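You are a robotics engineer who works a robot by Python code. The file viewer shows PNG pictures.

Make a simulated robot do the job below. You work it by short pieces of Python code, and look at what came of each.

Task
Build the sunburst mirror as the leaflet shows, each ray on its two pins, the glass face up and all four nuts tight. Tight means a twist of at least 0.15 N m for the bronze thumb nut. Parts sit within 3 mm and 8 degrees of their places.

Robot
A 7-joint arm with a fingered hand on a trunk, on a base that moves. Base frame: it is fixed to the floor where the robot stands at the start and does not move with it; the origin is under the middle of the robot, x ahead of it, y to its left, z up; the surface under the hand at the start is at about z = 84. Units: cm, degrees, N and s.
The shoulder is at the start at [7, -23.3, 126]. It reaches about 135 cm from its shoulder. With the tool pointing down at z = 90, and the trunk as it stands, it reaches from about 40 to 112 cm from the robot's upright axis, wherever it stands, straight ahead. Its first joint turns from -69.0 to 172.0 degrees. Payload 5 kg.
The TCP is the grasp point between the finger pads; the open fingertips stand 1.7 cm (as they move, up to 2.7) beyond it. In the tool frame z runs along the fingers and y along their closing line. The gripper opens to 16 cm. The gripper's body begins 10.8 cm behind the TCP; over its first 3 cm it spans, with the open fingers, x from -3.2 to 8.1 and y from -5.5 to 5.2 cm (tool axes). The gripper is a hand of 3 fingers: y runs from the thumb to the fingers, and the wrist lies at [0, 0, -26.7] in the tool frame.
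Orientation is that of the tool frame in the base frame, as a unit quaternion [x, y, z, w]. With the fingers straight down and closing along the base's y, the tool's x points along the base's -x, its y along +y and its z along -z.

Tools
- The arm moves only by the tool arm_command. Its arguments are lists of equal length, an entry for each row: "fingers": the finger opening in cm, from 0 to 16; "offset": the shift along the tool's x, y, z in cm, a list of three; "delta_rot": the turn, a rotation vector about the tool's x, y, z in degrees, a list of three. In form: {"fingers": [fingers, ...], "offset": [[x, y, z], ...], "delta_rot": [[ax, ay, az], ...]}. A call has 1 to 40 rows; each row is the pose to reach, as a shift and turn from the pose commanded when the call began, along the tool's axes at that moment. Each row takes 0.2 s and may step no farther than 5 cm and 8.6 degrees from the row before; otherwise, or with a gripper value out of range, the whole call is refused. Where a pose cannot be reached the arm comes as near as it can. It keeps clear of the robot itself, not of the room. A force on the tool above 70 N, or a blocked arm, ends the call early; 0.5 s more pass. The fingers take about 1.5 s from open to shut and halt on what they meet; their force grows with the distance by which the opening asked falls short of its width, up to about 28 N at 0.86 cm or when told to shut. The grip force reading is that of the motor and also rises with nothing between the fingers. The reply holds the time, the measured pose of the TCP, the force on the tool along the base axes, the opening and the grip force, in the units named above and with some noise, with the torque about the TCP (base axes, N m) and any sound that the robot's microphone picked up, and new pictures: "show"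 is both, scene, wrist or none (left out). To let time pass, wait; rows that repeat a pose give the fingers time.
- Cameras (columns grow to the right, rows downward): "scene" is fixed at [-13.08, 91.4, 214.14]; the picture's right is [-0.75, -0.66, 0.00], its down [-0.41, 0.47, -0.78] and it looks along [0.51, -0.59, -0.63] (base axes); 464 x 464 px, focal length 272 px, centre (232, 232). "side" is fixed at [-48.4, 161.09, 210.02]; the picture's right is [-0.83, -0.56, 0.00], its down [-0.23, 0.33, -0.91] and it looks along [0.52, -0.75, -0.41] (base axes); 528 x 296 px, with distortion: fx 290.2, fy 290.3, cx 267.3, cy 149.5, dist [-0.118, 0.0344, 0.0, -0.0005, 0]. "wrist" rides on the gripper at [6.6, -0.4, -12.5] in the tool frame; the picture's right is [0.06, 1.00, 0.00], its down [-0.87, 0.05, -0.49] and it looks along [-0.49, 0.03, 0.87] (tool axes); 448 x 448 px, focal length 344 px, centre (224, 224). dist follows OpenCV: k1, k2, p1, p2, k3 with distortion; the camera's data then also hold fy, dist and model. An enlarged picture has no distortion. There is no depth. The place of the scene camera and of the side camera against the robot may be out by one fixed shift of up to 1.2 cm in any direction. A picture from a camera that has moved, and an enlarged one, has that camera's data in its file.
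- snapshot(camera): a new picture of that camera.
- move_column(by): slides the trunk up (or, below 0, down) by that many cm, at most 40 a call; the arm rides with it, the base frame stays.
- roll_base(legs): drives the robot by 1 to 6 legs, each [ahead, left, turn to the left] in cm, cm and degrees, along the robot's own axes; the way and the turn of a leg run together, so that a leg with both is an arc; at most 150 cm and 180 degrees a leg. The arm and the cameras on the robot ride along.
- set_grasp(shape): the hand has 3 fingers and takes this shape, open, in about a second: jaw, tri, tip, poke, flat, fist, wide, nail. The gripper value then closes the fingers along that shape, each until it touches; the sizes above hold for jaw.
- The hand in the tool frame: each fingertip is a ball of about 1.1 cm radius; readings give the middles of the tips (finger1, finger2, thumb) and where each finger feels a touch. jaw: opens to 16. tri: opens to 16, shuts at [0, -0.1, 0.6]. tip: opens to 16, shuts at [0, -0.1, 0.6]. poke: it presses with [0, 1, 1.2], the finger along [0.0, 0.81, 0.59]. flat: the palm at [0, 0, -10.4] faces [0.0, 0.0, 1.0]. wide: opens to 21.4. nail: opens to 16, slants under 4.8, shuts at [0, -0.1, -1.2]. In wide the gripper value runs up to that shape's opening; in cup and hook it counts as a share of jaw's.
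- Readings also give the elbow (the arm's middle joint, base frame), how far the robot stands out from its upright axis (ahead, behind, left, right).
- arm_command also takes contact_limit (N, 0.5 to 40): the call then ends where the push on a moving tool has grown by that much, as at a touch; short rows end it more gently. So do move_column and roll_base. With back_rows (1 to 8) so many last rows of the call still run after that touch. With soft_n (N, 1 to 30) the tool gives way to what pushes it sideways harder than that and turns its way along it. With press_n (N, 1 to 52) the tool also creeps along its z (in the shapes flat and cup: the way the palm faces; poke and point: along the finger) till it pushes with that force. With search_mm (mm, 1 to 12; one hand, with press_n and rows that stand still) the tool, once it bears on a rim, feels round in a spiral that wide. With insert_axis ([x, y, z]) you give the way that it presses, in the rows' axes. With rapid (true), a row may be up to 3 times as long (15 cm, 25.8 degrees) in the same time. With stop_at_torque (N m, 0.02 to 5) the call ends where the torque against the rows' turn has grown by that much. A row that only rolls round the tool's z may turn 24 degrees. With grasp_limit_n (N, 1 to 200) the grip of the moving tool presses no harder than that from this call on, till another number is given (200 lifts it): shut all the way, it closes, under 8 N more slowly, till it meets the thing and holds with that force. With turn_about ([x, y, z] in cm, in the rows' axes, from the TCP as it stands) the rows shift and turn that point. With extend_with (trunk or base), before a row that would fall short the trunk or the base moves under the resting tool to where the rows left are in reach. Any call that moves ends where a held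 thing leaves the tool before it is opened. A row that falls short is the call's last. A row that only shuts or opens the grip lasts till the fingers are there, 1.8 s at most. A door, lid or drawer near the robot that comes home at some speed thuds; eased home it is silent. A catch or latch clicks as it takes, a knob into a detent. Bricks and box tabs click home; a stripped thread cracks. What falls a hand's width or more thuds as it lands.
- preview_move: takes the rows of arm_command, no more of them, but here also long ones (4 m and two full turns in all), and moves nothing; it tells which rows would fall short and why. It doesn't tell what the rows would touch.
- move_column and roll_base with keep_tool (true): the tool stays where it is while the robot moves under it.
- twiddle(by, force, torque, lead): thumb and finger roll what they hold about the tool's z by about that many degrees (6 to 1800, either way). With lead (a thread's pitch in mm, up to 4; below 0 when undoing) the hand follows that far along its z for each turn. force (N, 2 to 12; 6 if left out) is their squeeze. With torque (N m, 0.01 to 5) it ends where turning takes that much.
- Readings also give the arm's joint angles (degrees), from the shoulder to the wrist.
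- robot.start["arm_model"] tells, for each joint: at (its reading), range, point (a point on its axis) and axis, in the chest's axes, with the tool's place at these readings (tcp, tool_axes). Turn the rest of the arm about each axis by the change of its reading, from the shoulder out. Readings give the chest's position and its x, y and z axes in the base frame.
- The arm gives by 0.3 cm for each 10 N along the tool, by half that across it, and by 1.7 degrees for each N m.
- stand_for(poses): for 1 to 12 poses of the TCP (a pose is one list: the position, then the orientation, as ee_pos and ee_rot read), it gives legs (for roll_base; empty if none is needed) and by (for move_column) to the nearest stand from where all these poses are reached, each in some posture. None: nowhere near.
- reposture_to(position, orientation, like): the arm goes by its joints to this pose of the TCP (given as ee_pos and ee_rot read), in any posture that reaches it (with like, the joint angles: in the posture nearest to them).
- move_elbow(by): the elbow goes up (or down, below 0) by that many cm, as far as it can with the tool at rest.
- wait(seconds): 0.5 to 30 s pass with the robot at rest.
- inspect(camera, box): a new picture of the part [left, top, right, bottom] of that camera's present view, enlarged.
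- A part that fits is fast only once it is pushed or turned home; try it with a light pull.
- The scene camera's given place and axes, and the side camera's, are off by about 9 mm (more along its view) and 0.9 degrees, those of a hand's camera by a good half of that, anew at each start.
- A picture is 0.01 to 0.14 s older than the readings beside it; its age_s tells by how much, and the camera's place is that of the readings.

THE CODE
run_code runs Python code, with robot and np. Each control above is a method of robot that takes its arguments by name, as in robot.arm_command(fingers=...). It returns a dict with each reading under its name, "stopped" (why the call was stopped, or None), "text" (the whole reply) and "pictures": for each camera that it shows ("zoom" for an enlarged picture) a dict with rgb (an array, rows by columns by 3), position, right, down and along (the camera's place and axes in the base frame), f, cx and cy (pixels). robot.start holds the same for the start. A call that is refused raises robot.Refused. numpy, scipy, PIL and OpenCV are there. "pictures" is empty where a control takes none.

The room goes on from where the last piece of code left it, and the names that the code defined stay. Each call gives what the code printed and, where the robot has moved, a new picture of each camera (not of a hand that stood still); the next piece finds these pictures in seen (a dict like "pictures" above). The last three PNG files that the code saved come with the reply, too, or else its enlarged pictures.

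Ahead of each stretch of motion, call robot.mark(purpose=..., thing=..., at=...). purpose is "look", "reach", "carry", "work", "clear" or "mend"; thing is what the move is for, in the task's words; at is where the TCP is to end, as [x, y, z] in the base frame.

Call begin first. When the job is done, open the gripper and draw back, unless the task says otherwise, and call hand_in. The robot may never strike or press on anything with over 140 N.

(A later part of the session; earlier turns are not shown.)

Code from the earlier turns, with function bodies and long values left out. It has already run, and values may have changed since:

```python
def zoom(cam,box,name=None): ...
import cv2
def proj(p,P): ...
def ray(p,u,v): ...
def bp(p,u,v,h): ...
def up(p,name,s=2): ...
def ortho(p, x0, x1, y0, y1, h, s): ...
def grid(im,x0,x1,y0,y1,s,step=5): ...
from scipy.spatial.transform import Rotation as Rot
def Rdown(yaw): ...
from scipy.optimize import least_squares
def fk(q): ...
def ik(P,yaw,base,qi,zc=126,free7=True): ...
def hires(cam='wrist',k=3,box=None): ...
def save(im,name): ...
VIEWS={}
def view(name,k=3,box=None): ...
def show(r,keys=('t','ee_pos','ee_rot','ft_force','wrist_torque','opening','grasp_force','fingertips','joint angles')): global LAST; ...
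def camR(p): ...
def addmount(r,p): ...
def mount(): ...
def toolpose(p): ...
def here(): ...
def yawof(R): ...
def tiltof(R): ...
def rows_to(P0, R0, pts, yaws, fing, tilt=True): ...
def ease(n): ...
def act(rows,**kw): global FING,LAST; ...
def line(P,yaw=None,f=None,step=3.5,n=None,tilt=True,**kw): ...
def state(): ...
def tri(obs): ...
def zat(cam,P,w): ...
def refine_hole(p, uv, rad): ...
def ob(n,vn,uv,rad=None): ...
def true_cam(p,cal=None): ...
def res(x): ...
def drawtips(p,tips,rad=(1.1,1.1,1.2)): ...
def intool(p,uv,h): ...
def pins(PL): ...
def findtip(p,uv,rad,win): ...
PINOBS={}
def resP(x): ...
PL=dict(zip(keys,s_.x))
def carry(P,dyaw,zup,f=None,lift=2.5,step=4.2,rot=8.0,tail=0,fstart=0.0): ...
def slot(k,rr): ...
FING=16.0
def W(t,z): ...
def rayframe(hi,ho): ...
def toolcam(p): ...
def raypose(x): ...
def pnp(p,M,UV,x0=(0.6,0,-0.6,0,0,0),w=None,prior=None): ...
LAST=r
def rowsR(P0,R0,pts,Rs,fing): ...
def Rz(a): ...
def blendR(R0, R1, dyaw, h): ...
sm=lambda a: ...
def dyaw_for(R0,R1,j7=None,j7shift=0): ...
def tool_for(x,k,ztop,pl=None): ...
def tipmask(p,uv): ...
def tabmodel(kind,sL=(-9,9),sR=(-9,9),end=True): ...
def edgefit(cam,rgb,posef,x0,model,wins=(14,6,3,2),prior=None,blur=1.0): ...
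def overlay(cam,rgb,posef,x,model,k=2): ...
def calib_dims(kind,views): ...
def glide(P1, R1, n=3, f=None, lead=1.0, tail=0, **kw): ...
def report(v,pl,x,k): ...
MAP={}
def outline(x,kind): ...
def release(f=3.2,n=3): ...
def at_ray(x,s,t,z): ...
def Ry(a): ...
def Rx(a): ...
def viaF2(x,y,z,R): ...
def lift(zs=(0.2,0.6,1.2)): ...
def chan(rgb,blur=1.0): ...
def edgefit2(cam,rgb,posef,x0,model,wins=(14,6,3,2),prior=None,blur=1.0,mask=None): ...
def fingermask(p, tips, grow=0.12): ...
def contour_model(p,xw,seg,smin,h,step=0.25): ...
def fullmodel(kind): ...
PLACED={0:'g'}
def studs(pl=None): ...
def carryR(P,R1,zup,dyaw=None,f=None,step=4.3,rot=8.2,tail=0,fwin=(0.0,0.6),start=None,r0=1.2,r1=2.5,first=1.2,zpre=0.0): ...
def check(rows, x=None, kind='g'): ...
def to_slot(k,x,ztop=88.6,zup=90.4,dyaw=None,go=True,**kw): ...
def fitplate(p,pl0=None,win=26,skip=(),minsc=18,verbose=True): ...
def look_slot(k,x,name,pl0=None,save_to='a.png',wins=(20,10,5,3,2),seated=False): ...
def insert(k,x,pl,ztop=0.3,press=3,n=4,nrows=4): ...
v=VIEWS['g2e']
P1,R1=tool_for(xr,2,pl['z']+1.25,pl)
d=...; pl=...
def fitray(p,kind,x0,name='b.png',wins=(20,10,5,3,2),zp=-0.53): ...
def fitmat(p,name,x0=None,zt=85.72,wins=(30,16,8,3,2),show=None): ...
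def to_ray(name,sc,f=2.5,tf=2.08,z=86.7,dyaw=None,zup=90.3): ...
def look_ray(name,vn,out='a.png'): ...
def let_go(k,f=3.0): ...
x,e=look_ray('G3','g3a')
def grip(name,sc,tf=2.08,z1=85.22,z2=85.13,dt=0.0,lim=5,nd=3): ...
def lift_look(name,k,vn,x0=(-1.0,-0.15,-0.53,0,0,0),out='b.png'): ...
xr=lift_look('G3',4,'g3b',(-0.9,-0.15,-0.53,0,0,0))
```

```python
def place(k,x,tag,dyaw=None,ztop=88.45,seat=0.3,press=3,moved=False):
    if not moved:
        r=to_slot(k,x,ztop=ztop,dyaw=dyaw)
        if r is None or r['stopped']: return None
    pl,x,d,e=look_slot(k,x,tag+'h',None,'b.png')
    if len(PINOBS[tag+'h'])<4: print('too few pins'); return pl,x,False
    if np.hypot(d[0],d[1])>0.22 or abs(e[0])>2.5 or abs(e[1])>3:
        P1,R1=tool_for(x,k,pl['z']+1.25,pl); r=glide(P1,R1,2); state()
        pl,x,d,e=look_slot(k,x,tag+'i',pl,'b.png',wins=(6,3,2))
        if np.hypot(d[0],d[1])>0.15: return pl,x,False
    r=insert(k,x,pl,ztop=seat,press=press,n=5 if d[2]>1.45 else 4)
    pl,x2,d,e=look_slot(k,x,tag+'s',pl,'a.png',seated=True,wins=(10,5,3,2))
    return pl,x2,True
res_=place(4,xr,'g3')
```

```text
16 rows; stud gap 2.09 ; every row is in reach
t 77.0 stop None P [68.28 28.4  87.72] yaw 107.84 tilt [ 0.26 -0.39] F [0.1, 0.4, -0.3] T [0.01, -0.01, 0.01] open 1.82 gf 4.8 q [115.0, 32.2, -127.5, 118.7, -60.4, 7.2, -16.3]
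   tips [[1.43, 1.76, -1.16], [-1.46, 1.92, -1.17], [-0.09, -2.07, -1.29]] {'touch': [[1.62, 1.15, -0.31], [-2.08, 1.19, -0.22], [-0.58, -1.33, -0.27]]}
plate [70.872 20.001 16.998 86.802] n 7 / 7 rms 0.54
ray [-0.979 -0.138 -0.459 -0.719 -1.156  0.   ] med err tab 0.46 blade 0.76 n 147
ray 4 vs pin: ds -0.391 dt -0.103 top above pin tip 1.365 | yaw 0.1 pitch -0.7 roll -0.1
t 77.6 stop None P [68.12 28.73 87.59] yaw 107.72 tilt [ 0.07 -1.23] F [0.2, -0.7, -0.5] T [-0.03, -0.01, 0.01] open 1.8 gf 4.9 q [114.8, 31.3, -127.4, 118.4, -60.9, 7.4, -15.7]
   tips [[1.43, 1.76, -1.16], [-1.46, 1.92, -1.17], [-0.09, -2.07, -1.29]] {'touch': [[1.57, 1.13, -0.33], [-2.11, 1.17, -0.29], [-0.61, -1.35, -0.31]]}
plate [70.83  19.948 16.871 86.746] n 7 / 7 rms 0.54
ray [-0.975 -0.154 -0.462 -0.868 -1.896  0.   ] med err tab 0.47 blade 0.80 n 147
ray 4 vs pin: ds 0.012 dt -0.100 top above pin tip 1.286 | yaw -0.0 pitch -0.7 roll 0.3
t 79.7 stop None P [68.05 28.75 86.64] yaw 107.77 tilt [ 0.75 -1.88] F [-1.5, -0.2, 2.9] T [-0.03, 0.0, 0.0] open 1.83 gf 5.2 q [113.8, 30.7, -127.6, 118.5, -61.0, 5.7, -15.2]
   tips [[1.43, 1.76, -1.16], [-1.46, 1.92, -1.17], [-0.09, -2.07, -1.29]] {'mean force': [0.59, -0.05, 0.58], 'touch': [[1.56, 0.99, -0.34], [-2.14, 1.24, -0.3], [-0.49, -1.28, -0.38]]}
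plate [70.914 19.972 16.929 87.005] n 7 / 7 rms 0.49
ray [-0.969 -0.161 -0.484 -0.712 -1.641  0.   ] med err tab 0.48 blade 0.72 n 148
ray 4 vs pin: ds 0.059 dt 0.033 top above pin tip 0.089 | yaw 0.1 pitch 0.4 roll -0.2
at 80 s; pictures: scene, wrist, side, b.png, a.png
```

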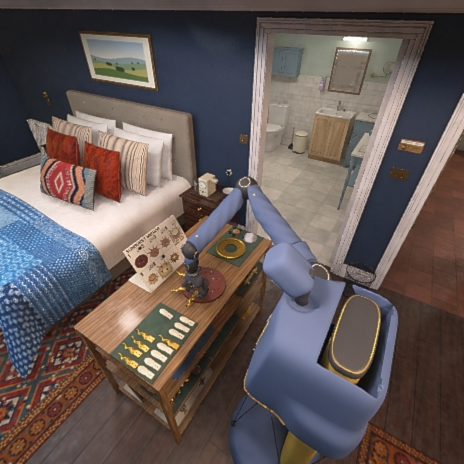

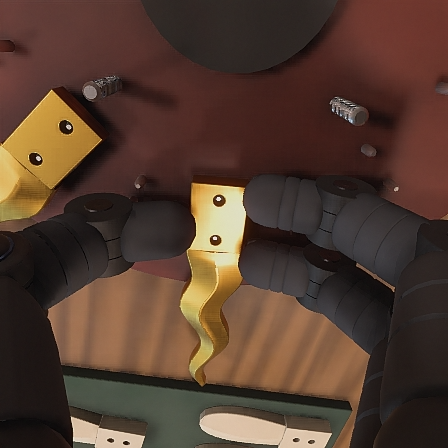

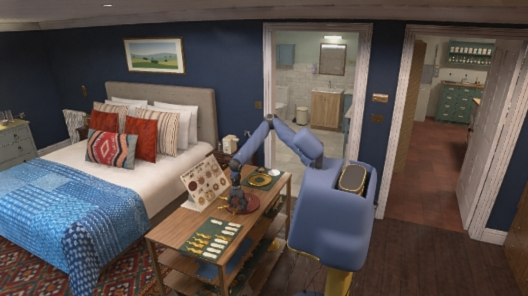

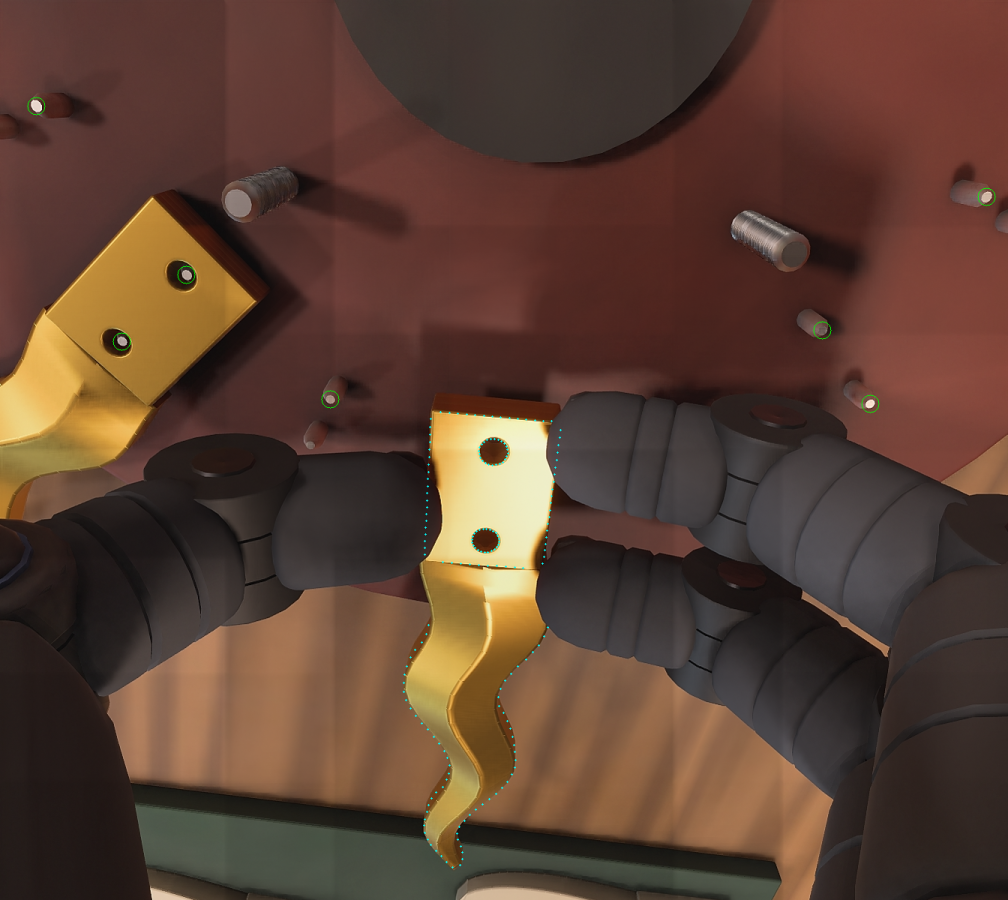

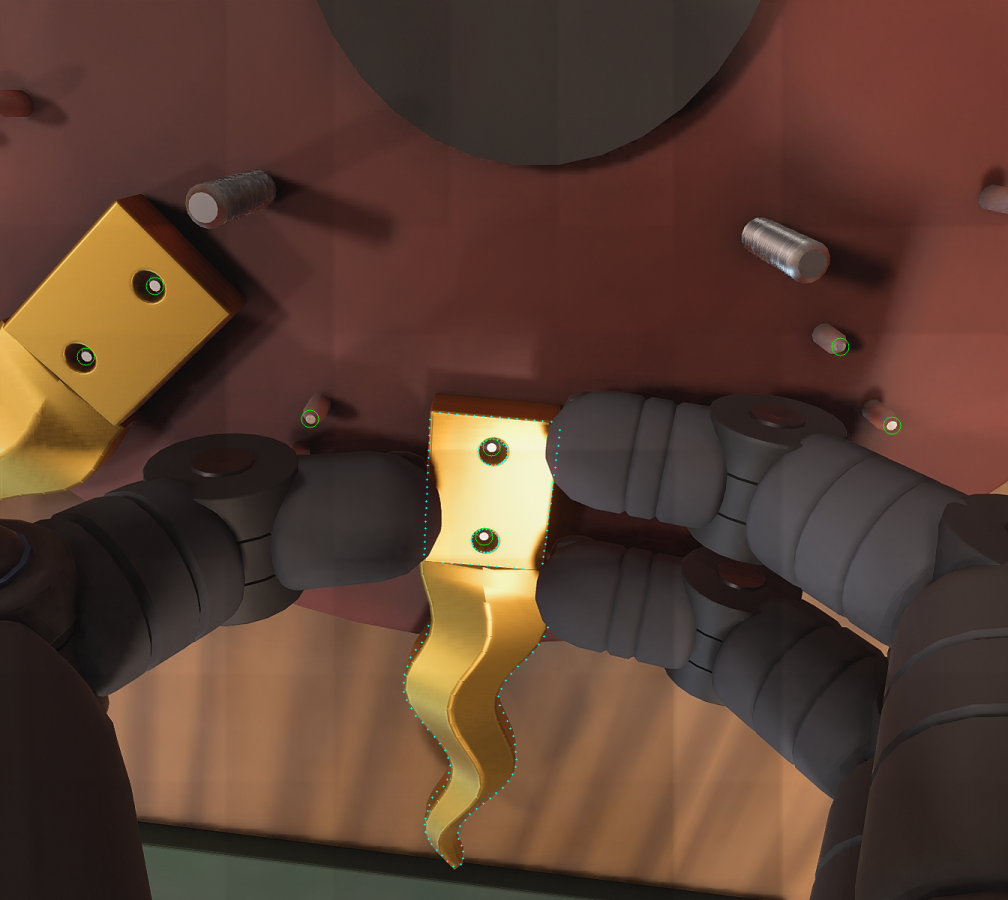

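```python
CMD=list(here()); NW=[1,1]
def act(rows,**kw):
    global LAST,FING
    r=robot.arm_command(**rows,**kw); LAST=r; FING=rows['fingers'][-1]
    Pm,Rm=here(); Pm=0.5*(Pm+np.array(r['ee_pos'])); Rm=Rot.from_matrix([Rm,Rot.from_quat(r['ee_rot']).as_matrix()]).mean().as_matrix()
    P=CMD[0]+CMD[1]@np.array(rows['offset'][-1]); R=CMD[1]@Rot.from_rotvec(rows['delta_rot'][-1],degrees=True).as_matrix()
    if r['stopped'] or np.linalg.norm((P-Pm)[:2])>0.6 or 'soft_n' in kw or 'search_mm' in kw: P,R=Pm,Rm; NW[:]=[0,0]
    if 'press_n' in kw or abs(P[2]-Pm[2])>0.5: NW[1]=0
    a=1/min(NW[0]+1,5); b=1/min(NW[1]+1,5); NW[0]+=1; NW[1]+=1
    CMD[0]=P+(Pm-P)*[a,a,b]; CMD[1]=R@Rot.from_rotvec(a*Rot.from_matrix(R.T@Rm).as_rotvec()).as_matrix()
    return r
def resync():
    CMD[:]=here(); NW[:]=[1,1]
_carryR=carryR
def carryR(P,R1,zup,**kw): return _carryR(P,R1,zup,start=tuple(CMD),**kw)
r=let_go(4); r=to_ray('G4',-0.95)
x,e=look_ray('G4','g4a'); print(CMD[0])
```

```text
16 rows; stud gap 2.0 ; every row is in reach
t 85.5 stop None P [64.39 62.87 86.59] yaw 10.97 tilt [-0.02 -0.18] F [-0.1, 0.6, 1.6] T [0.01, 0.03, 0.03] open 2.48 gf 0.0 q [101.8, 2.2, -109.2, 95.8, -70.5, 9.7, 92.3]
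   tips [[1.5, 2.26, -1.22], [-1.55, 2.32, -1.21], [0.1, -2.38, -1.34]] {}
G4 [65.41 63.05 11.78] moved [ 0.02 -0.07  0.99] med err 0.26 n 108
[64.443 62.804 86.665]
at 85 s; pictures: scene, wrist, side, a.png
```

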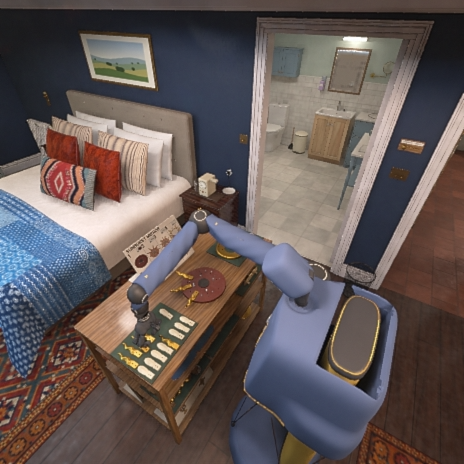

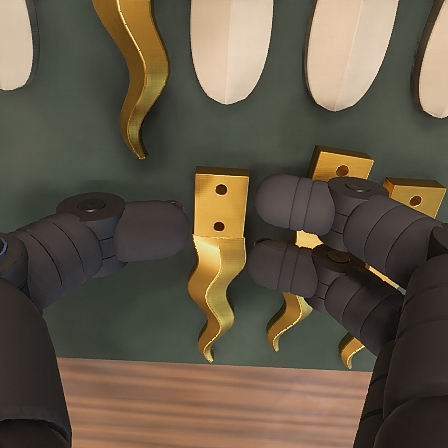

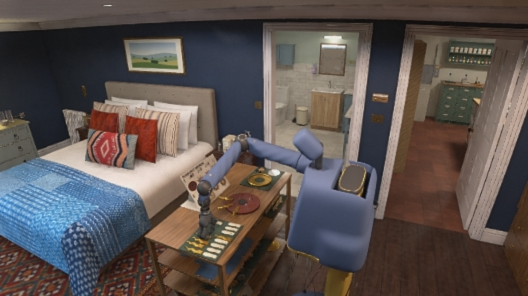

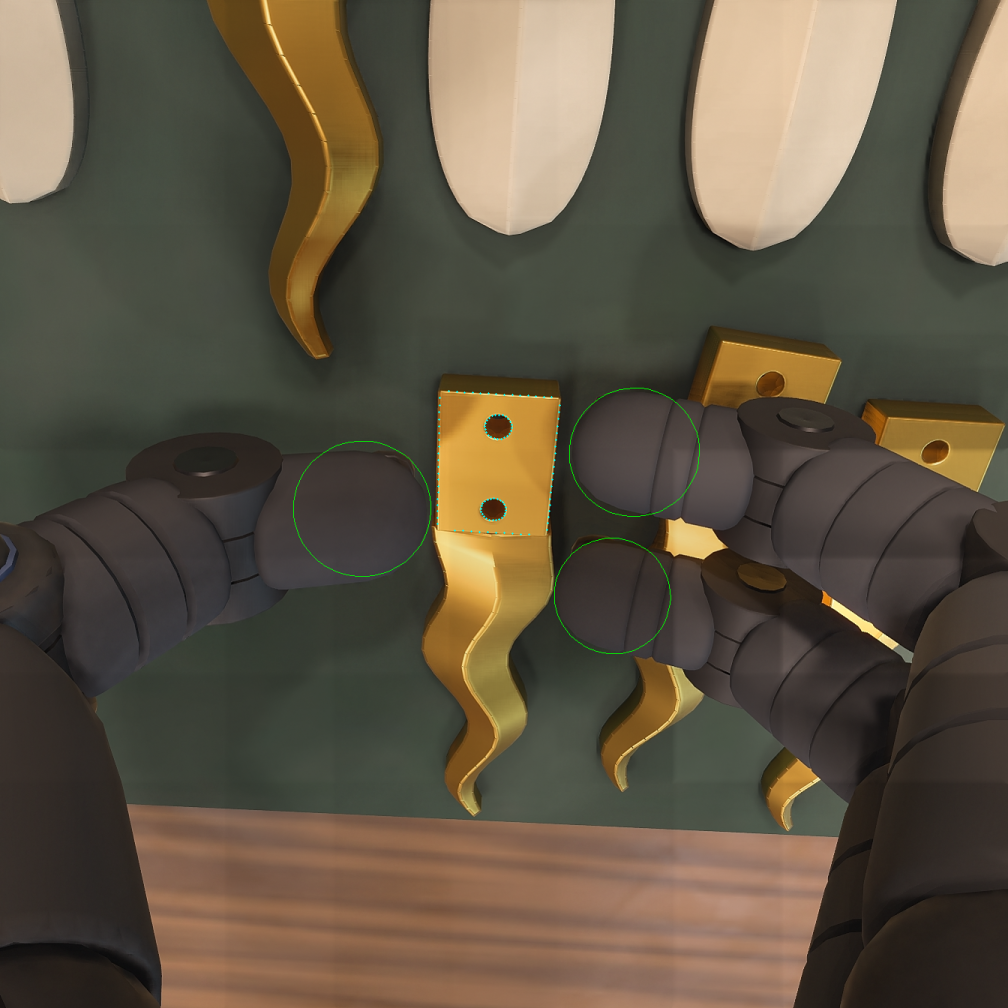

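```python
def held(x,sc): return bool(LAST.get('touch')) and not LAST['stopped'] and abs(x[0]-sc)<0.4 and abs(x[2]+0.53)<0.25 and abs(x[3])<6 and abs(x[4])<7
MAP['G4']=x
r=grip('G4',-0.95); xr=lift_look('G4',6,'g4b',(-0.95,-0.15,-0.53,0,0,0),out='c.png')
if held(xr,-0.95): res_=place(6,xr,'g4')
```

```text
t 87.8 stop None P [64.4  62.76 85.26] yaw 11.50 tilt [0.26 0.27] F [-1.0, -0.9, 3.4] T [0.03, -0.01, -0.01] open 1.88 gf 5.2 q [101.4, 2.3, -110.4, 95.9, -69.0, 8.7, 91.7]
   tips [[1.53, 1.79, -1.21], [-1.48, 2.05, -1.16], [0.04, -2.05, -1.37]] {'mean force': [-1.44, -0.6, 2.47], 'touch': [[1.51, 1.07, -0.54], [-2.11, 1.28, -0.18], [-0.13, -1.31, -0.4]]}
t 88.8 stop None P [64.5  62.57 86.25] yaw 11.53 tilt [0.3 0.3] F [-0.1, 0.8, 0.4] T [-0.03, 0.02, -0.01] open 1.77 gf 4.9 q [102.0, 2.5, -109.8, 96.2, -69.5, 9.3, 91.9]
   tips [[1.48, 1.91, -1.23], [-1.48, 2.05, -1.16], [0.04, -2.05, -1.37]] {'touch': [[1.64, 1.28, -0.3], [-2.11, 1.32, -0.16], [-0.63, -1.37, -0.31]]}
ray [-0.844 -0.077 -0.509 -0.16  -0.229  0.   ] med err tab 0.26 blade 0.63 n 146
21 rows; stud gap 1.29 ; every row is in reach
t 93.5 stop None P [62.75 24.05 87.91] yaw 152.06 tilt [ 0.35 -0.2 ] F [-0.2, 0.4, 0.2] T [0.0, 0.0, 0.01] open 1.75 gf 5.4 q [115.9, 37.8, -127.2, 127.4, -62.1, 3.6, -58.3]
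   tips [[1.48, 1.91, -1.23], [-1.59, 1.88, -1.15], [-0.05, -2.04, -1.31]] {'touch': [[1.57, 1.24, -0.12], [-2.06, 1.25, -0.31], [-0.71, -1.35, -0.25]]}
plate [70.868 19.865 16.873 86.873] n 7 / 7 rms 0.46
ray [-0.921 -0.166 -0.416 -2.43  -2.323  0.   ] med err tab 0.34 blade 0.59 n 146
ray 6 vs pin: ds -0.108 dt -0.031 top above pin tip 1.447 | yaw -2.2 pitch -1.9 roll -0.0
t 95.7 stop None P [62.66 24.18 86.48] yaw 154.27 tilt [ 1.73 -0.91] F [-0.7, 0.4, 3.1] T [-0.01, 0.02, -0.02] open 1.74 gf 5.4 q [112.3, 38.2, -124.4, 127.5, -65.0, 0.1, -59.8]
   tips [[1.55, 1.93, -1.25], [-1.59, 1.88, -1.15], [-0.05, -2.04, -1.31]] {'mean force': [-0.73, -0.57, 0.85], 'touch': [[1.51, 1.25, -0.31], [-2.14, 1.14, -0.26], [-0.64, -1.27, -0.2]]}
plate [70.846 19.869 16.903 86.768] n 6 / 6 rms 0.62
ray [-0.914 -0.134 -0.423 -2.284 -1.549  0.   ] med err tab 0.49 blade 0.62 n 147
ray 6 vs pin: ds 0.016 dt -0.044 top above pin tip 0.106 | yaw 0.1 pitch 0.4 roll -0.0
at 96 s; pictures: scene, wrist, side, c.png, b.png, a.png
```

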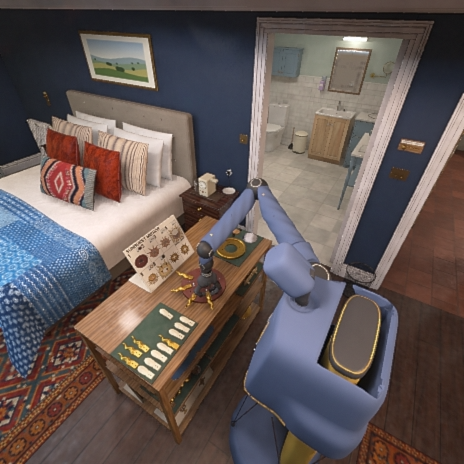

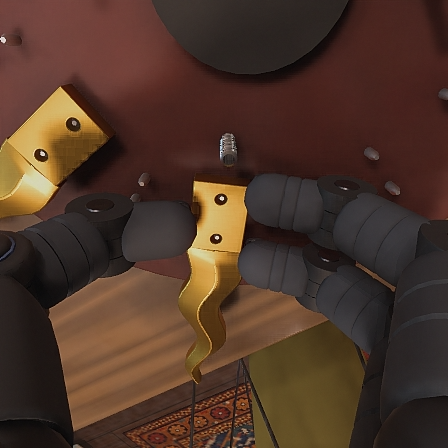

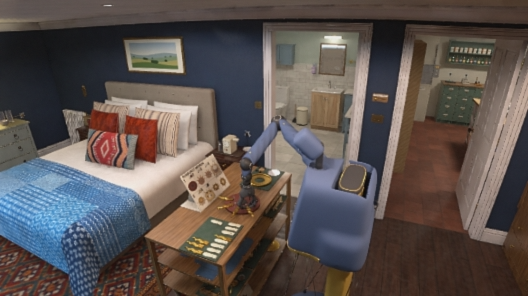

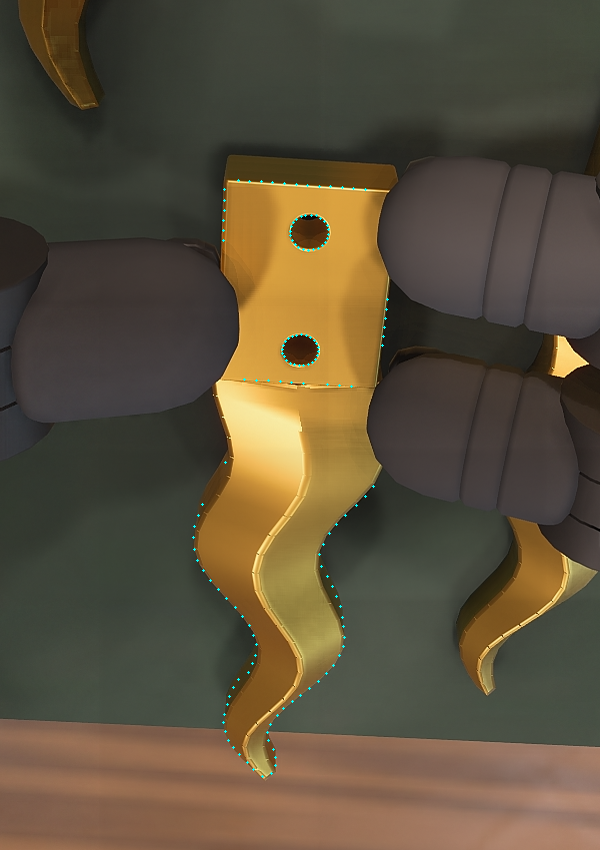

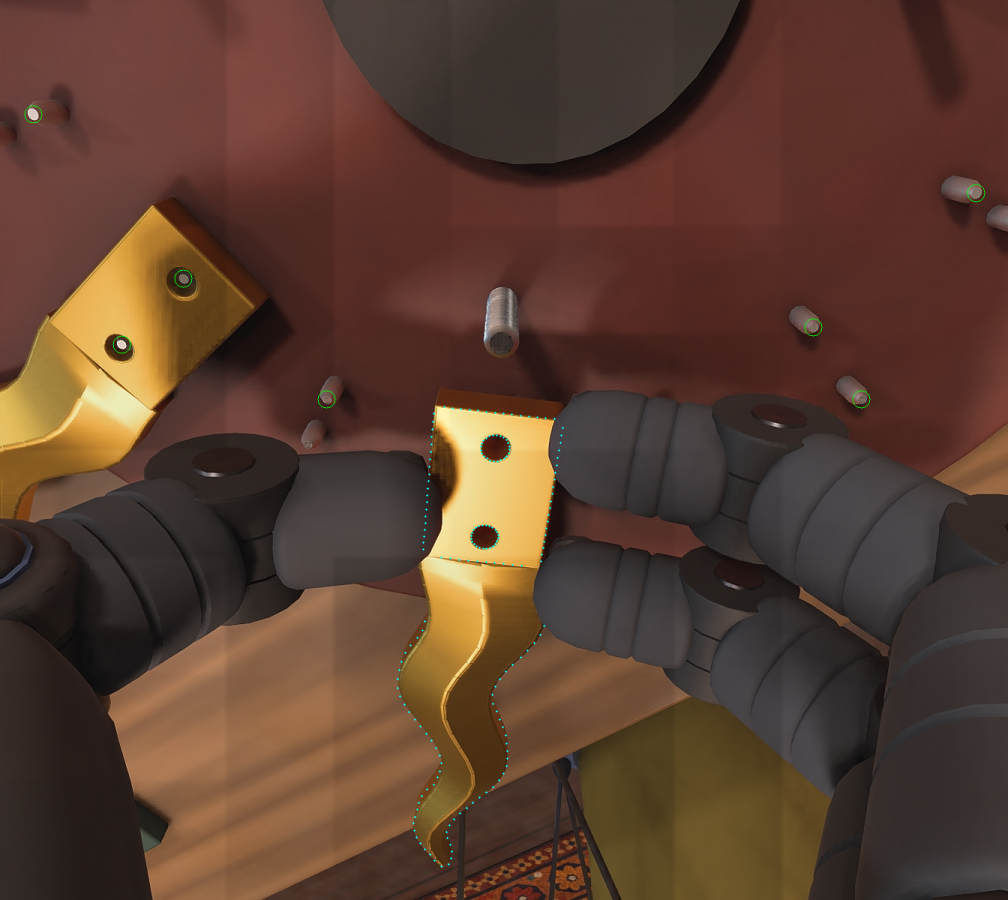

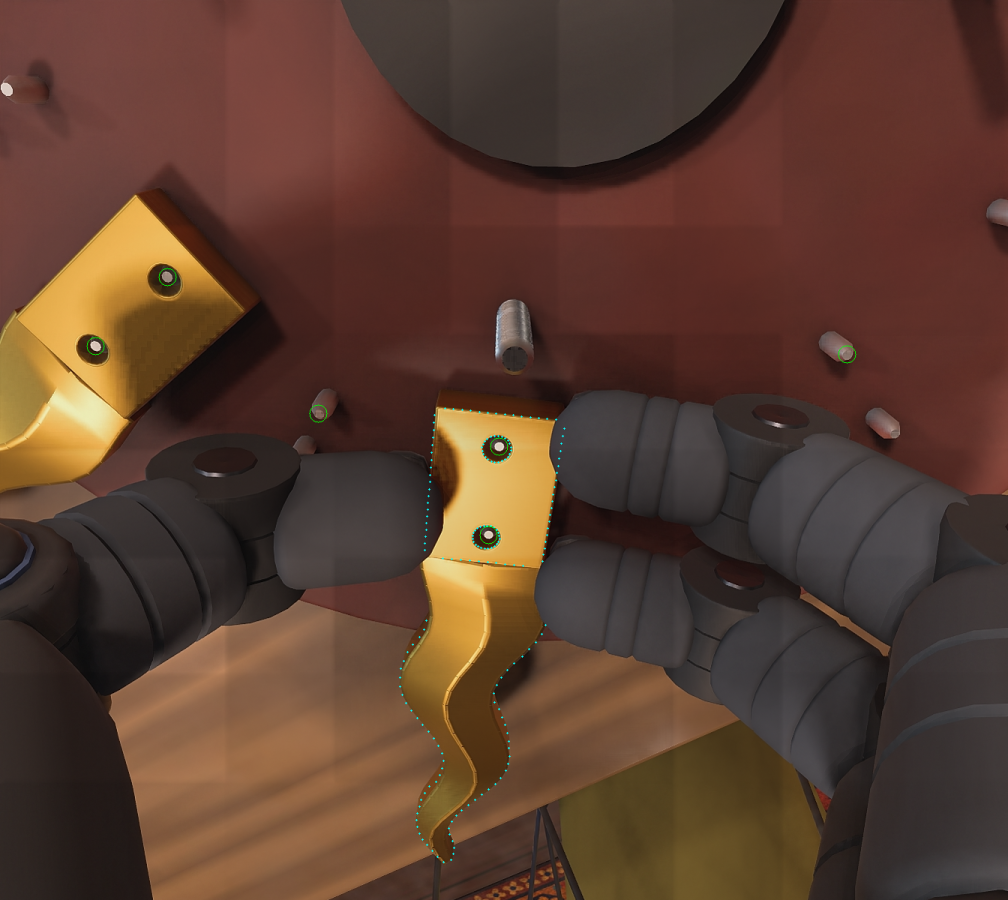

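```python
r=let_go(6); r=to_ray('G5',-1.0,tf=1.95)
x,e=look_ray('G5','g5a'); x6,e=fitmat(VIEWS['g4a'],'G6'); x5,e=fitmat(VIEWS['g4a'],'G5')
def rel(a,b,s,t):
    p=at_ray(b,s,t,0)[:2]-np.array(a[:2]); return (p@Rz(a[2])[:2,:2]).round(2)
print(rel(x5,x6,-2.6,-1.175),rel(x5,x6,0.57,-1.175))
```

```text
22 rows; stud gap 1.53 ; every row is in reach
t 102.3 stop None P [62.05 67.68 86.61] yaw 5.58 tilt [-0.    0.05] F [-0.1, 0.9, -0.1] T [0.01, 0.01, -0.01] open 2.6 gf 0.0 q [102.2, -2.8, -109.2, 92.7, -69.6, 11.0, 99.9]
   tips [[1.56, 2.26, -1.16], [-1.47, 2.47, -1.21], [0.07, -2.35, -1.29]] {}
G5 [63.07 67.67  5.82] moved [-0.19 -0.18  0.51] med err 0.24 n 104
G6 [63.62 71.66 11.67] moved [-0.13 -0.19  0.88] med err 0.21 n 29
G5 [63.21 67.67  5.71] moved [-0.05 -0.18  0.39] med err 0.24 n 41
[-1.65  2.49] [1.5  2.82]
at 102 s; pictures: scene, wrist, side, a.png
```

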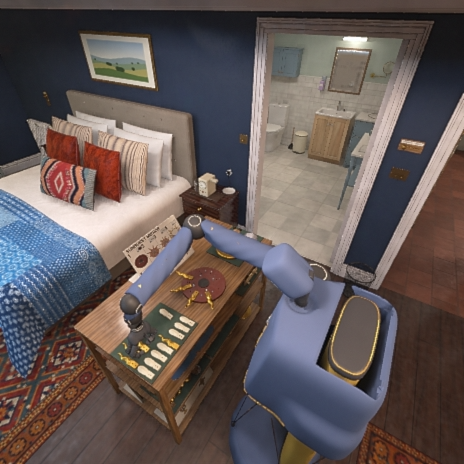

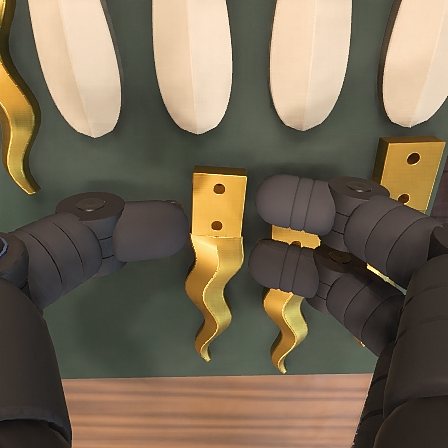

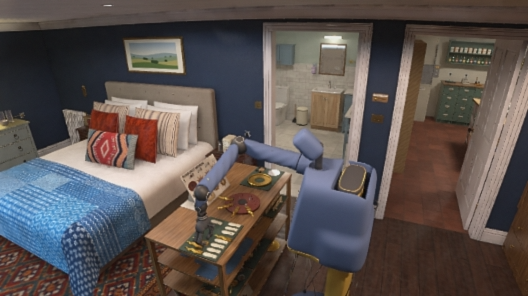

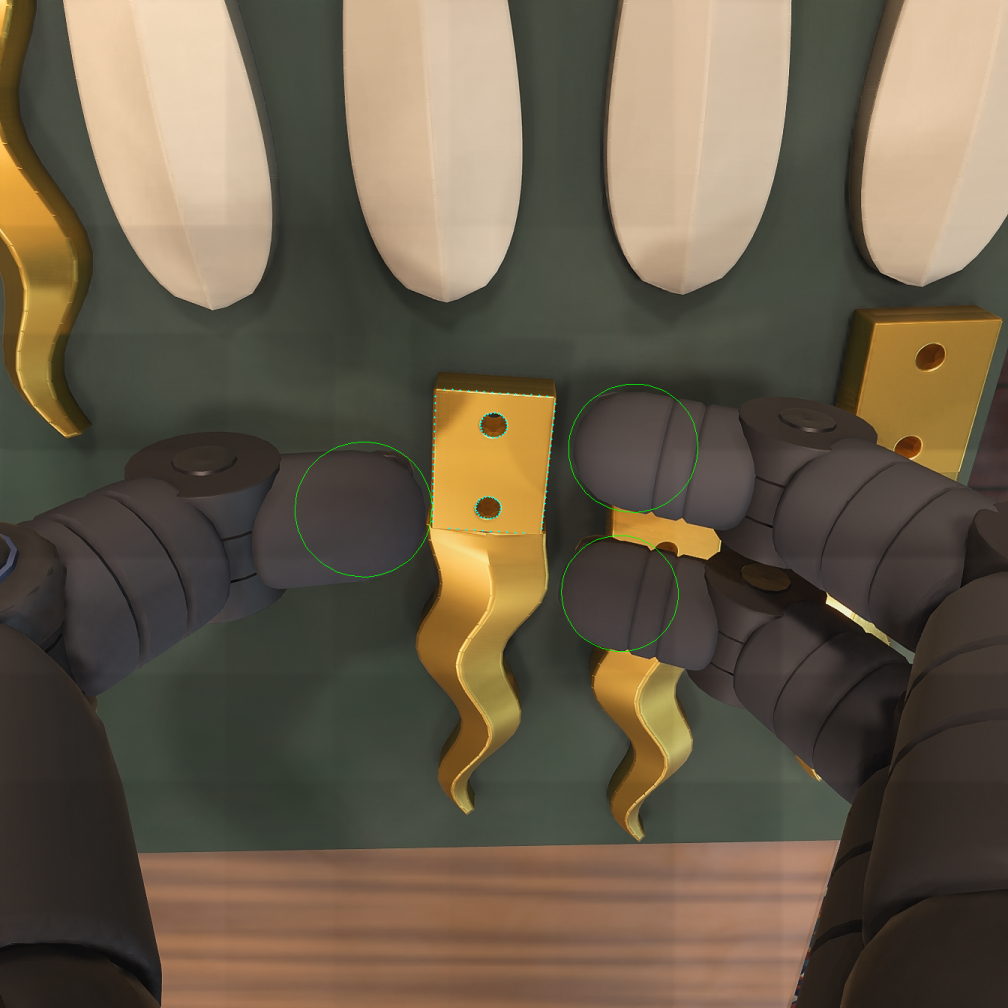

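```python
MAP['G5']=x
def grip(name,sc,tf=2.08,z1=85.22,z2=85.13,push=0.0,zp=85.2,lim=5,dyaw=0.0):
    x=MAP[name]; P0,R0=here(); yf=1.03+FING/2; R1=Rdown(x[2]).as_matrix()
    dz=0.5*(P0[2]-CMD[0][2]); t=tf-yf; zs=[P0[2]+(z1+dz-P0[2])*a for a in (0.35,0.75,1.0,1.0)]
    pts=[at_ray(x,sc,t,z) for z in zs]; F=[FING]*4; z=z1
    if push:
        n=int(np.ceil(push/0.4))
        pts+=[at_ray(x,sc,t-push*a,z1+dz+(zp-z1)*a*a) for a in np.arange(1,n+1)/n]; F+=[FING]*n; z=zp
    pts+=[at_ray(x,sc,t-push,z+dz+(z2-z)*b) for b in (0.4,0.8,1,1,1)]; F+=[0]*5
    Rs=blendR(R0,R1,(x[2]-yawof(R0)+180)%360-180,[0.8]+[1]*(len(pts)-1))
    r=act(rowsR(P0,R0,pts,Rs,F),grasp_limit_n=lim); state(); return r
r=grip('G5',-1.0,tf=1.93,z1=85.33,push=0.75); xr=lift_look('G5',8,'g5b',(-1.0,-0.15,-0.53,0,0,0),out='c.png')
if held(xr,-1.0): res_=place(8,xr,'g5')
```

```text
t 105.4 stop None P [62.45 66.42 85.33] yaw 5.67 tilt [0.16 0.33] F [1.9, 1.9, 6.9] T [0.02, -0.05, 0.01] open 1.66 gf 4.4 q [102.0, -1.7, -110.4, 94.1, -68.4, 10.0, 100.0]
   tips [[1.48, 1.8, -1.2], [-1.53, 1.73, -1.18], [0.07, -2.16, -1.28]] {'mean force': [1.47, 1.12, 6.85], 'touch': [[1.48, 0.96, -0.32], [-1.8, 1.06, -0.31], [-0.37, -1.41, -0.24]]}
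t 106.3 stop None P [62.41 66.47 86.32] yaw 5.68 tilt [0.03 0.13] F [-0.4, 0.6, 1.2] T [0.03, -0.01, 0.01] open 1.59 gf 5.2 q [102.5, -1.6, -109.8, 94.2, -68.9, 10.7, 100.0]
   tips [[1.48, 1.8, -1.2], [-1.39, 1.78, -1.15], [0.08, -2.18, -1.26]] {'touch': [[1.41, 1.06, -0.22], [-1.06, 1.15, -0.25], [-0.24, -1.34, -0.15]]}
ray [-0.924 -0.124 -0.375 -0.001  1.707  0.   ] med err tab 0.32 blade 0.70 n 141
27 rows; stud gap 1.65 ; would fall short: row 24, 25, 26, 27 (row 24: joint 5, 7 at its end (1 is at the shoulder); short by 0.5 cm and 84.0 degrees; another posture of the arm reaches the last pose; with extend_with the robot looks for a place from which the rows are in reach)
would fall short: row 24, 25, 26, 27 (row 24: joint 5, 7 at its end (1 is at the shoulder); short by 0.5 cm and 84.0 degrees; another posture of the arm reaches the last pose; with extend_with the robot looks for a place from which the rows are in reach)
fingertips at the last pose, as now bent (base frame): [[64.0, 15.9, 89.3], [61.1, 15.0, 89.4], [61.4, 19.2, 89.4]]
at 106 s; pictures: scene, wrist, side, c.png
```

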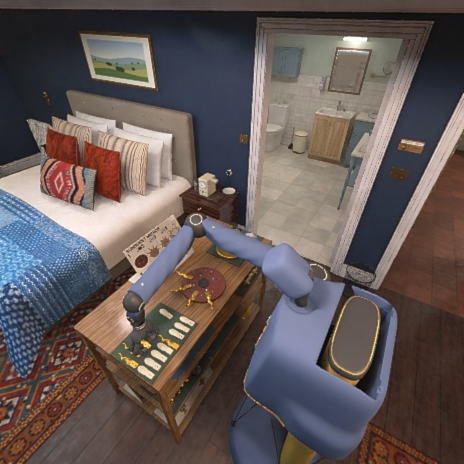

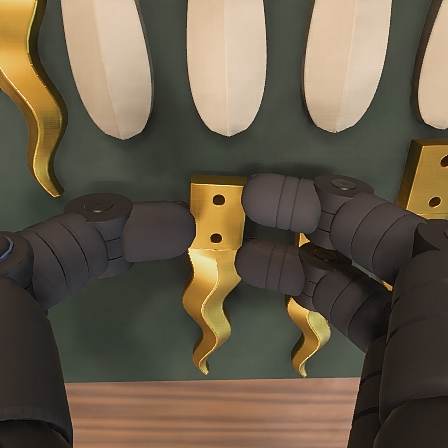

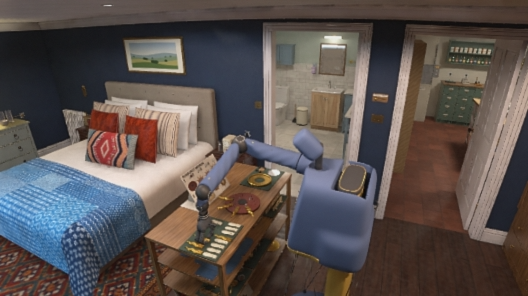

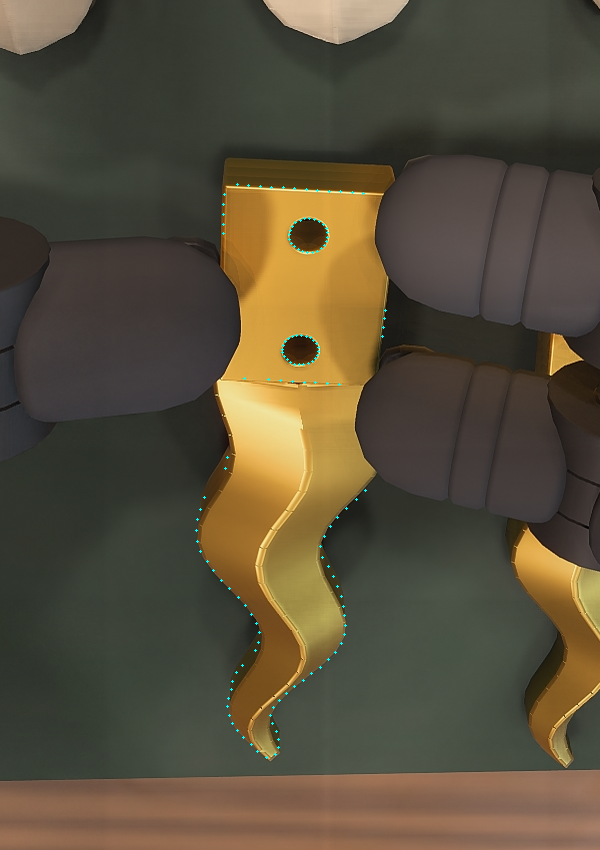

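```python
def rowsR(P0,R0,pts,Rs,fing):
    rv=[];prev=np.zeros(3)
    for Ri in Rs:
        v=Rot.from_matrix(R0.T@Ri).as_rotvec(degrees=True); a=np.linalg.norm(v)
        if a>1e-6:
            w=v*(1-360/a)
            if np.linalg.norm(w-prev)<np.linalg.norm(v-prev): v=w
        rv.append([round(float(b),3) for b in v]); prev=v
    return dict(fingers=[round(float(f),2) for f in fing],offset=[[round(float(a),3) for a in R0.T@(np.array(P)-P0)] for P in pts],delta_rot=rv)
P0,R0=CMD
robot.mark(purpose='mend',thing='gold ray',at=[float(P0[0]),float(P0[1]),85.08])
zs=[85.8,85.42,85.38,85.36,85.25,85.1,85.08,85.08,85.08,85.08]; F=[0,0,2.5,2.5,2.5,2.5,2.5,0,0,0]
r=act(rowsR(P0,R0,[[P0[0],P0[1],z] for z in zs],[R0]*len(zs),F),grasp_limit_n=5); state()
xr=lift_look('G5',8,'g5c',(-0.95,-0.15,-0.53,0,0,0),out='c.png')
if held(xr,-1.0) and xr[2]<-0.42: res_=place(8,xr,'g5')
```

```text
t 109.4 stop None P [62.28 66.28 85.01] yaw 5.62 tilt [-0.01  0.03] F [-0.3, -0.6, 1.6] T [-0.02, 0.0, -0.02] open 1.87 gf 5.1 q [101.6, -1.7, -110.3, 93.9, -68.6, 9.9, 99.8]
   tips [[1.5, 1.93, -1.16], [-1.52, 1.93, -1.25], [-0.05, -2.23, -1.46]] {'mean force': [-0.03, 0.22, 1.54], 'touch': [[1.52, 1.15, -0.74], [-1.88, 1.38, -0.43], [-0.12, -1.3, -0.77]]}
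t 110.4 stop None P [62.28 66.31 86.22] yaw 5.67 tilt [-0.07  0.14] F [0.1, 1.0, 0.0] T [0.01, 0.03, -0.03] open 1.81 gf 4.6 q [102.2, -1.6, -109.6, 94.1, -69.2, 10.5, 99.9]
   tips [[1.5, 1.81, -1.16], [-1.52, 1.93, -1.25], [0.03, -2.03, -1.31]] {'touch': [[1.56, 1.16, -0.43], [-2.15, 1.18, -0.22], [-0.52, -1.34, -0.29]]}
ray [-0.955 -0.116 -0.539 -0.671 -0.647  0.   ] med err tab 0.27 blade 0.50 n 147
27 rows; stud gap 1.82 ; every row is in reach
t 116.0 stop None P [62.18 17.09 88.09] yaw -162.36 tilt [0.45 0.06] F [-0.4, 0.4, -0.8] T [0.0, -0.02, 0.0] open 1.63 gf 5.1 q [115.9, 47.4, -126.7, 129.8, -66.3, 2.0, -110.3]
   tips [[1.47, 1.81, -1.11], [-1.52, 1.93, -1.25], [0.03, -2.03, -1.31]] {'touch': [[1.6, 1.12, -0.22], [-2.18, 1.27, -0.22], [-0.64, -1.36, -0.21]]}
plate [70.774 19.963 16.919 86.898] n 7 / 7 rms 0.45
ray [-0.926 -0.169 -0.521 -1.347 -2.605  0.   ] med err tab 0.53 blade 0.74 n 142
ray 8 vs pin: ds -0.176 dt 0.089 top above pin tip 1.706 | yaw -0.6 pitch -2.2 roll 0.1
t 118.3 stop None P [62.27 17.24 86.53] yaw -161.82 tilt [2.57 0.69] F [0.4, -1.9, 3.8] T [-0.01, 0.04, 0.04] open 1.69 gf 4.8 q [113.2, 48.5, -125.3, 130.7, -66.4, -2.3, -110.6]
   tips [[1.5, 1.75, -1.17], [-1.52, 1.93, -1.25], [0.03, -2.03, -1.31]] {'mean force': [0.14, -0.57, 1.51], 'touch': [[1.61, 1.05, -0.15], [-2.03, 1.15, -0.21], [-0.59, -1.29, -0.18]]}
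plate [71.019 20.039 16.953 86.874] n 7 / 7 rms 0.41
ray [-0.929 -0.141 -0.534 -1.16  -2.123  0.   ] med err tab 0.51 blade 0.71 n 140
ray 8 vs pin: ds -0.019 dt 0.008 top above pin tip 0.146 | yaw 0.1 pitch 0.5 roll 0.1
at 118 s; pictures: scene, wrist, side, c.png, b.png, a.png
```

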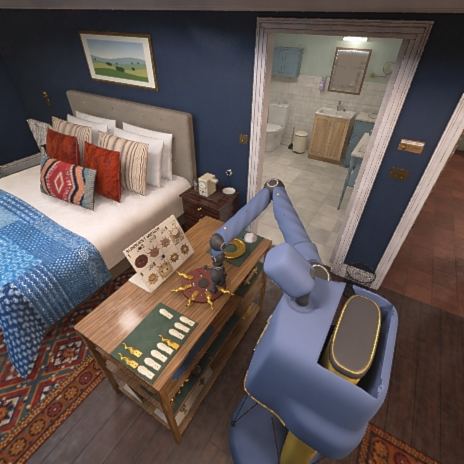

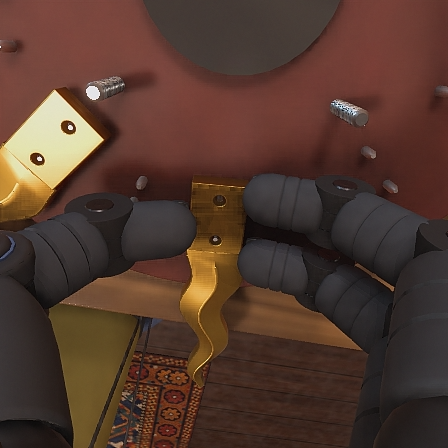

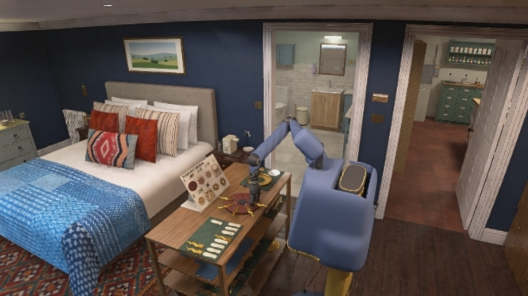

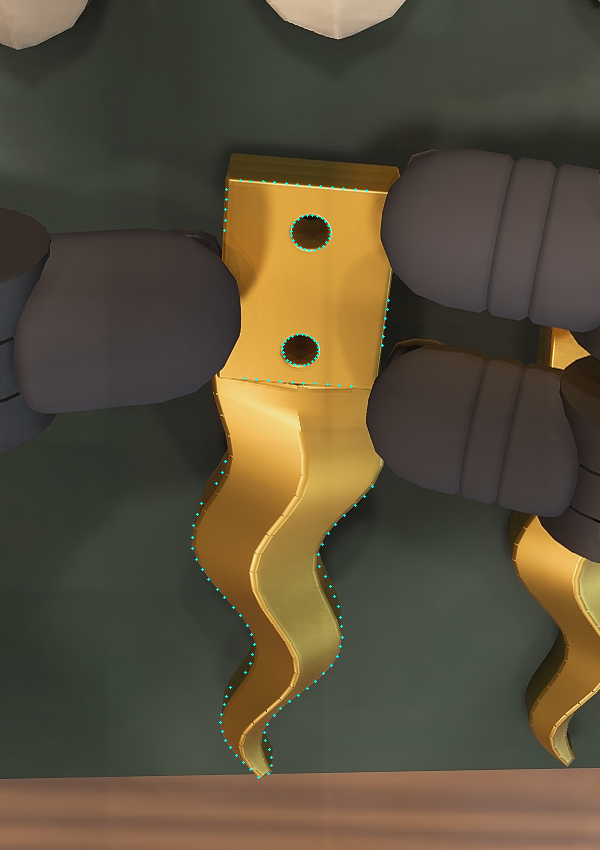

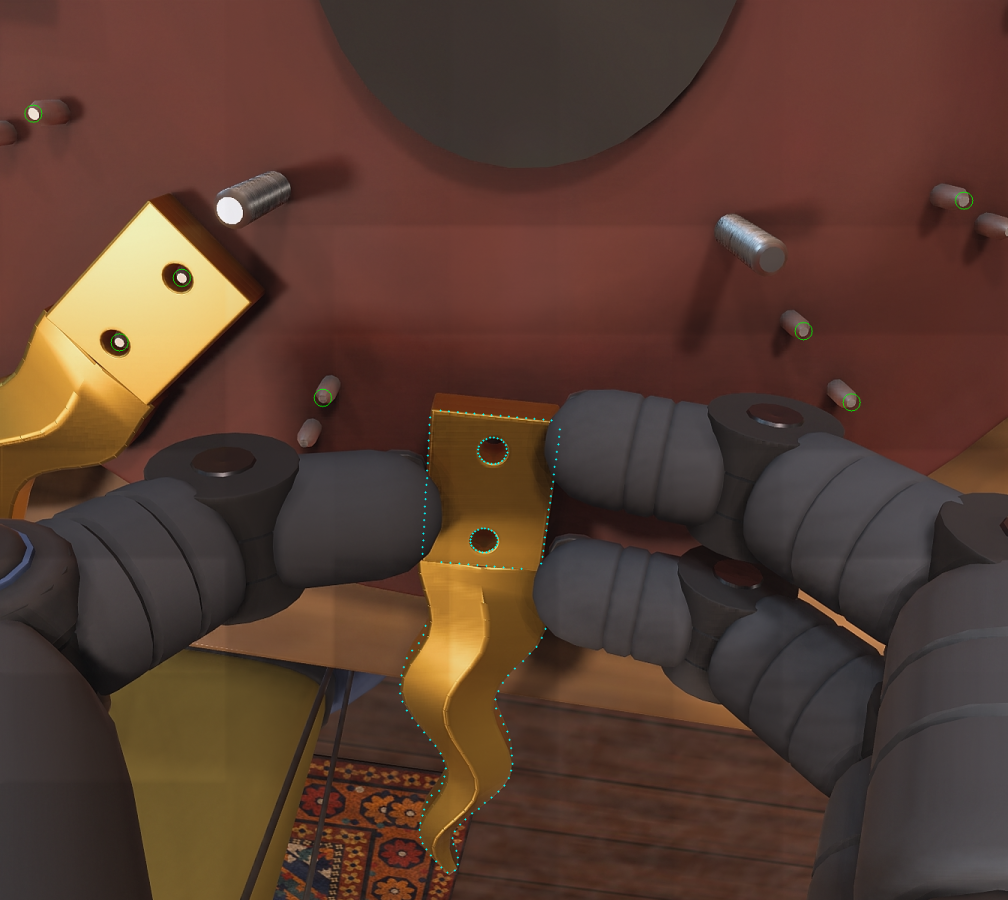

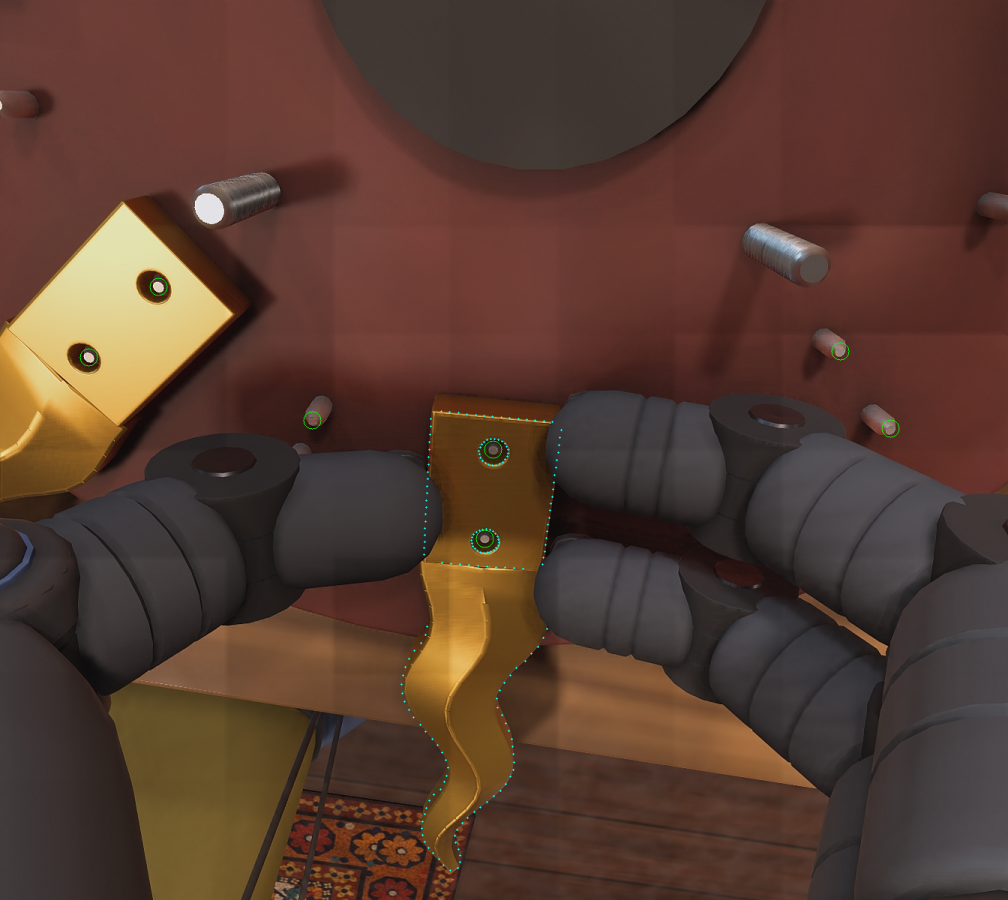

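```python
MAP['G6']=x6; MAP['G7']=[60.33,75.88,11.6]
r=let_go(8); r=to_ray('G6',-0.95)
x,e=look_ray('G6','g6a')
for k in (10,11,12):
    for d in (0,-360):
        P1,R1=tool_for(np.array([-0.95,-0.14,-0.53,-0.8,-1,0]),k,88.45); dy=(yawof(R1)-yawof(CMD[1]))%360+d
        print(k,round(dy),robot.preview_move(**carryR(P1,R1,90.4,dyaw=dy))['text'].split('\n')[0][:200])
```

```text
27 rows; stud gap 1.9 ; every row is in reach
t 126.9 stop None P [62.64 71.45 86.45] yaw 11.48 tilt [-0.15 -0.15] F [0.9, 0.5, 0.2] T [-0.02, 0.02, 0.0] open 2.45 gf 0.2 q [101.8, -6.7, -109.3, 87.1, -70.0, 12.5, 92.5]
   tips [[1.49, 2.25, -1.04], [-1.5, 2.23, -1.13], [-0.04, -2.52, -1.33]] {}
G6 [63.66 71.6  11.74] moved [ 0.04 -0.06  0.08] med err 0.21 n 110
10 231 every row is in reach
10 -129 would fall short: row 15, 16, 17, 18, 19, 20 (row 15: joint 5, 7 at its end (1 is at the shoulder); short by 3.6 cm and 8.0 degrees; another posture of the arm reaches the last pose; with extend_with 
11 254 would fall short: row 32, 33, 34 (row 32: joint 3, 7 at its end (1 is at the shoulder); short by 1.6 cm and 7.0 degrees; another posture of the arm reaches the last pose; with extend_with the robot lo
11 -106 every row is in reach
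12 276 would fall short: row 31, 32, 33, 34, 35, 36 (row 31: joint 3, 7 at its end (1 is at the shoulder); short by 0.3 cm and 1.0 degrees; another posture of the arm reaches the last pose; with extend_with 
12 -84 every row is in reach
at 127 s; pictures: scene, wrist, side, a.png
```

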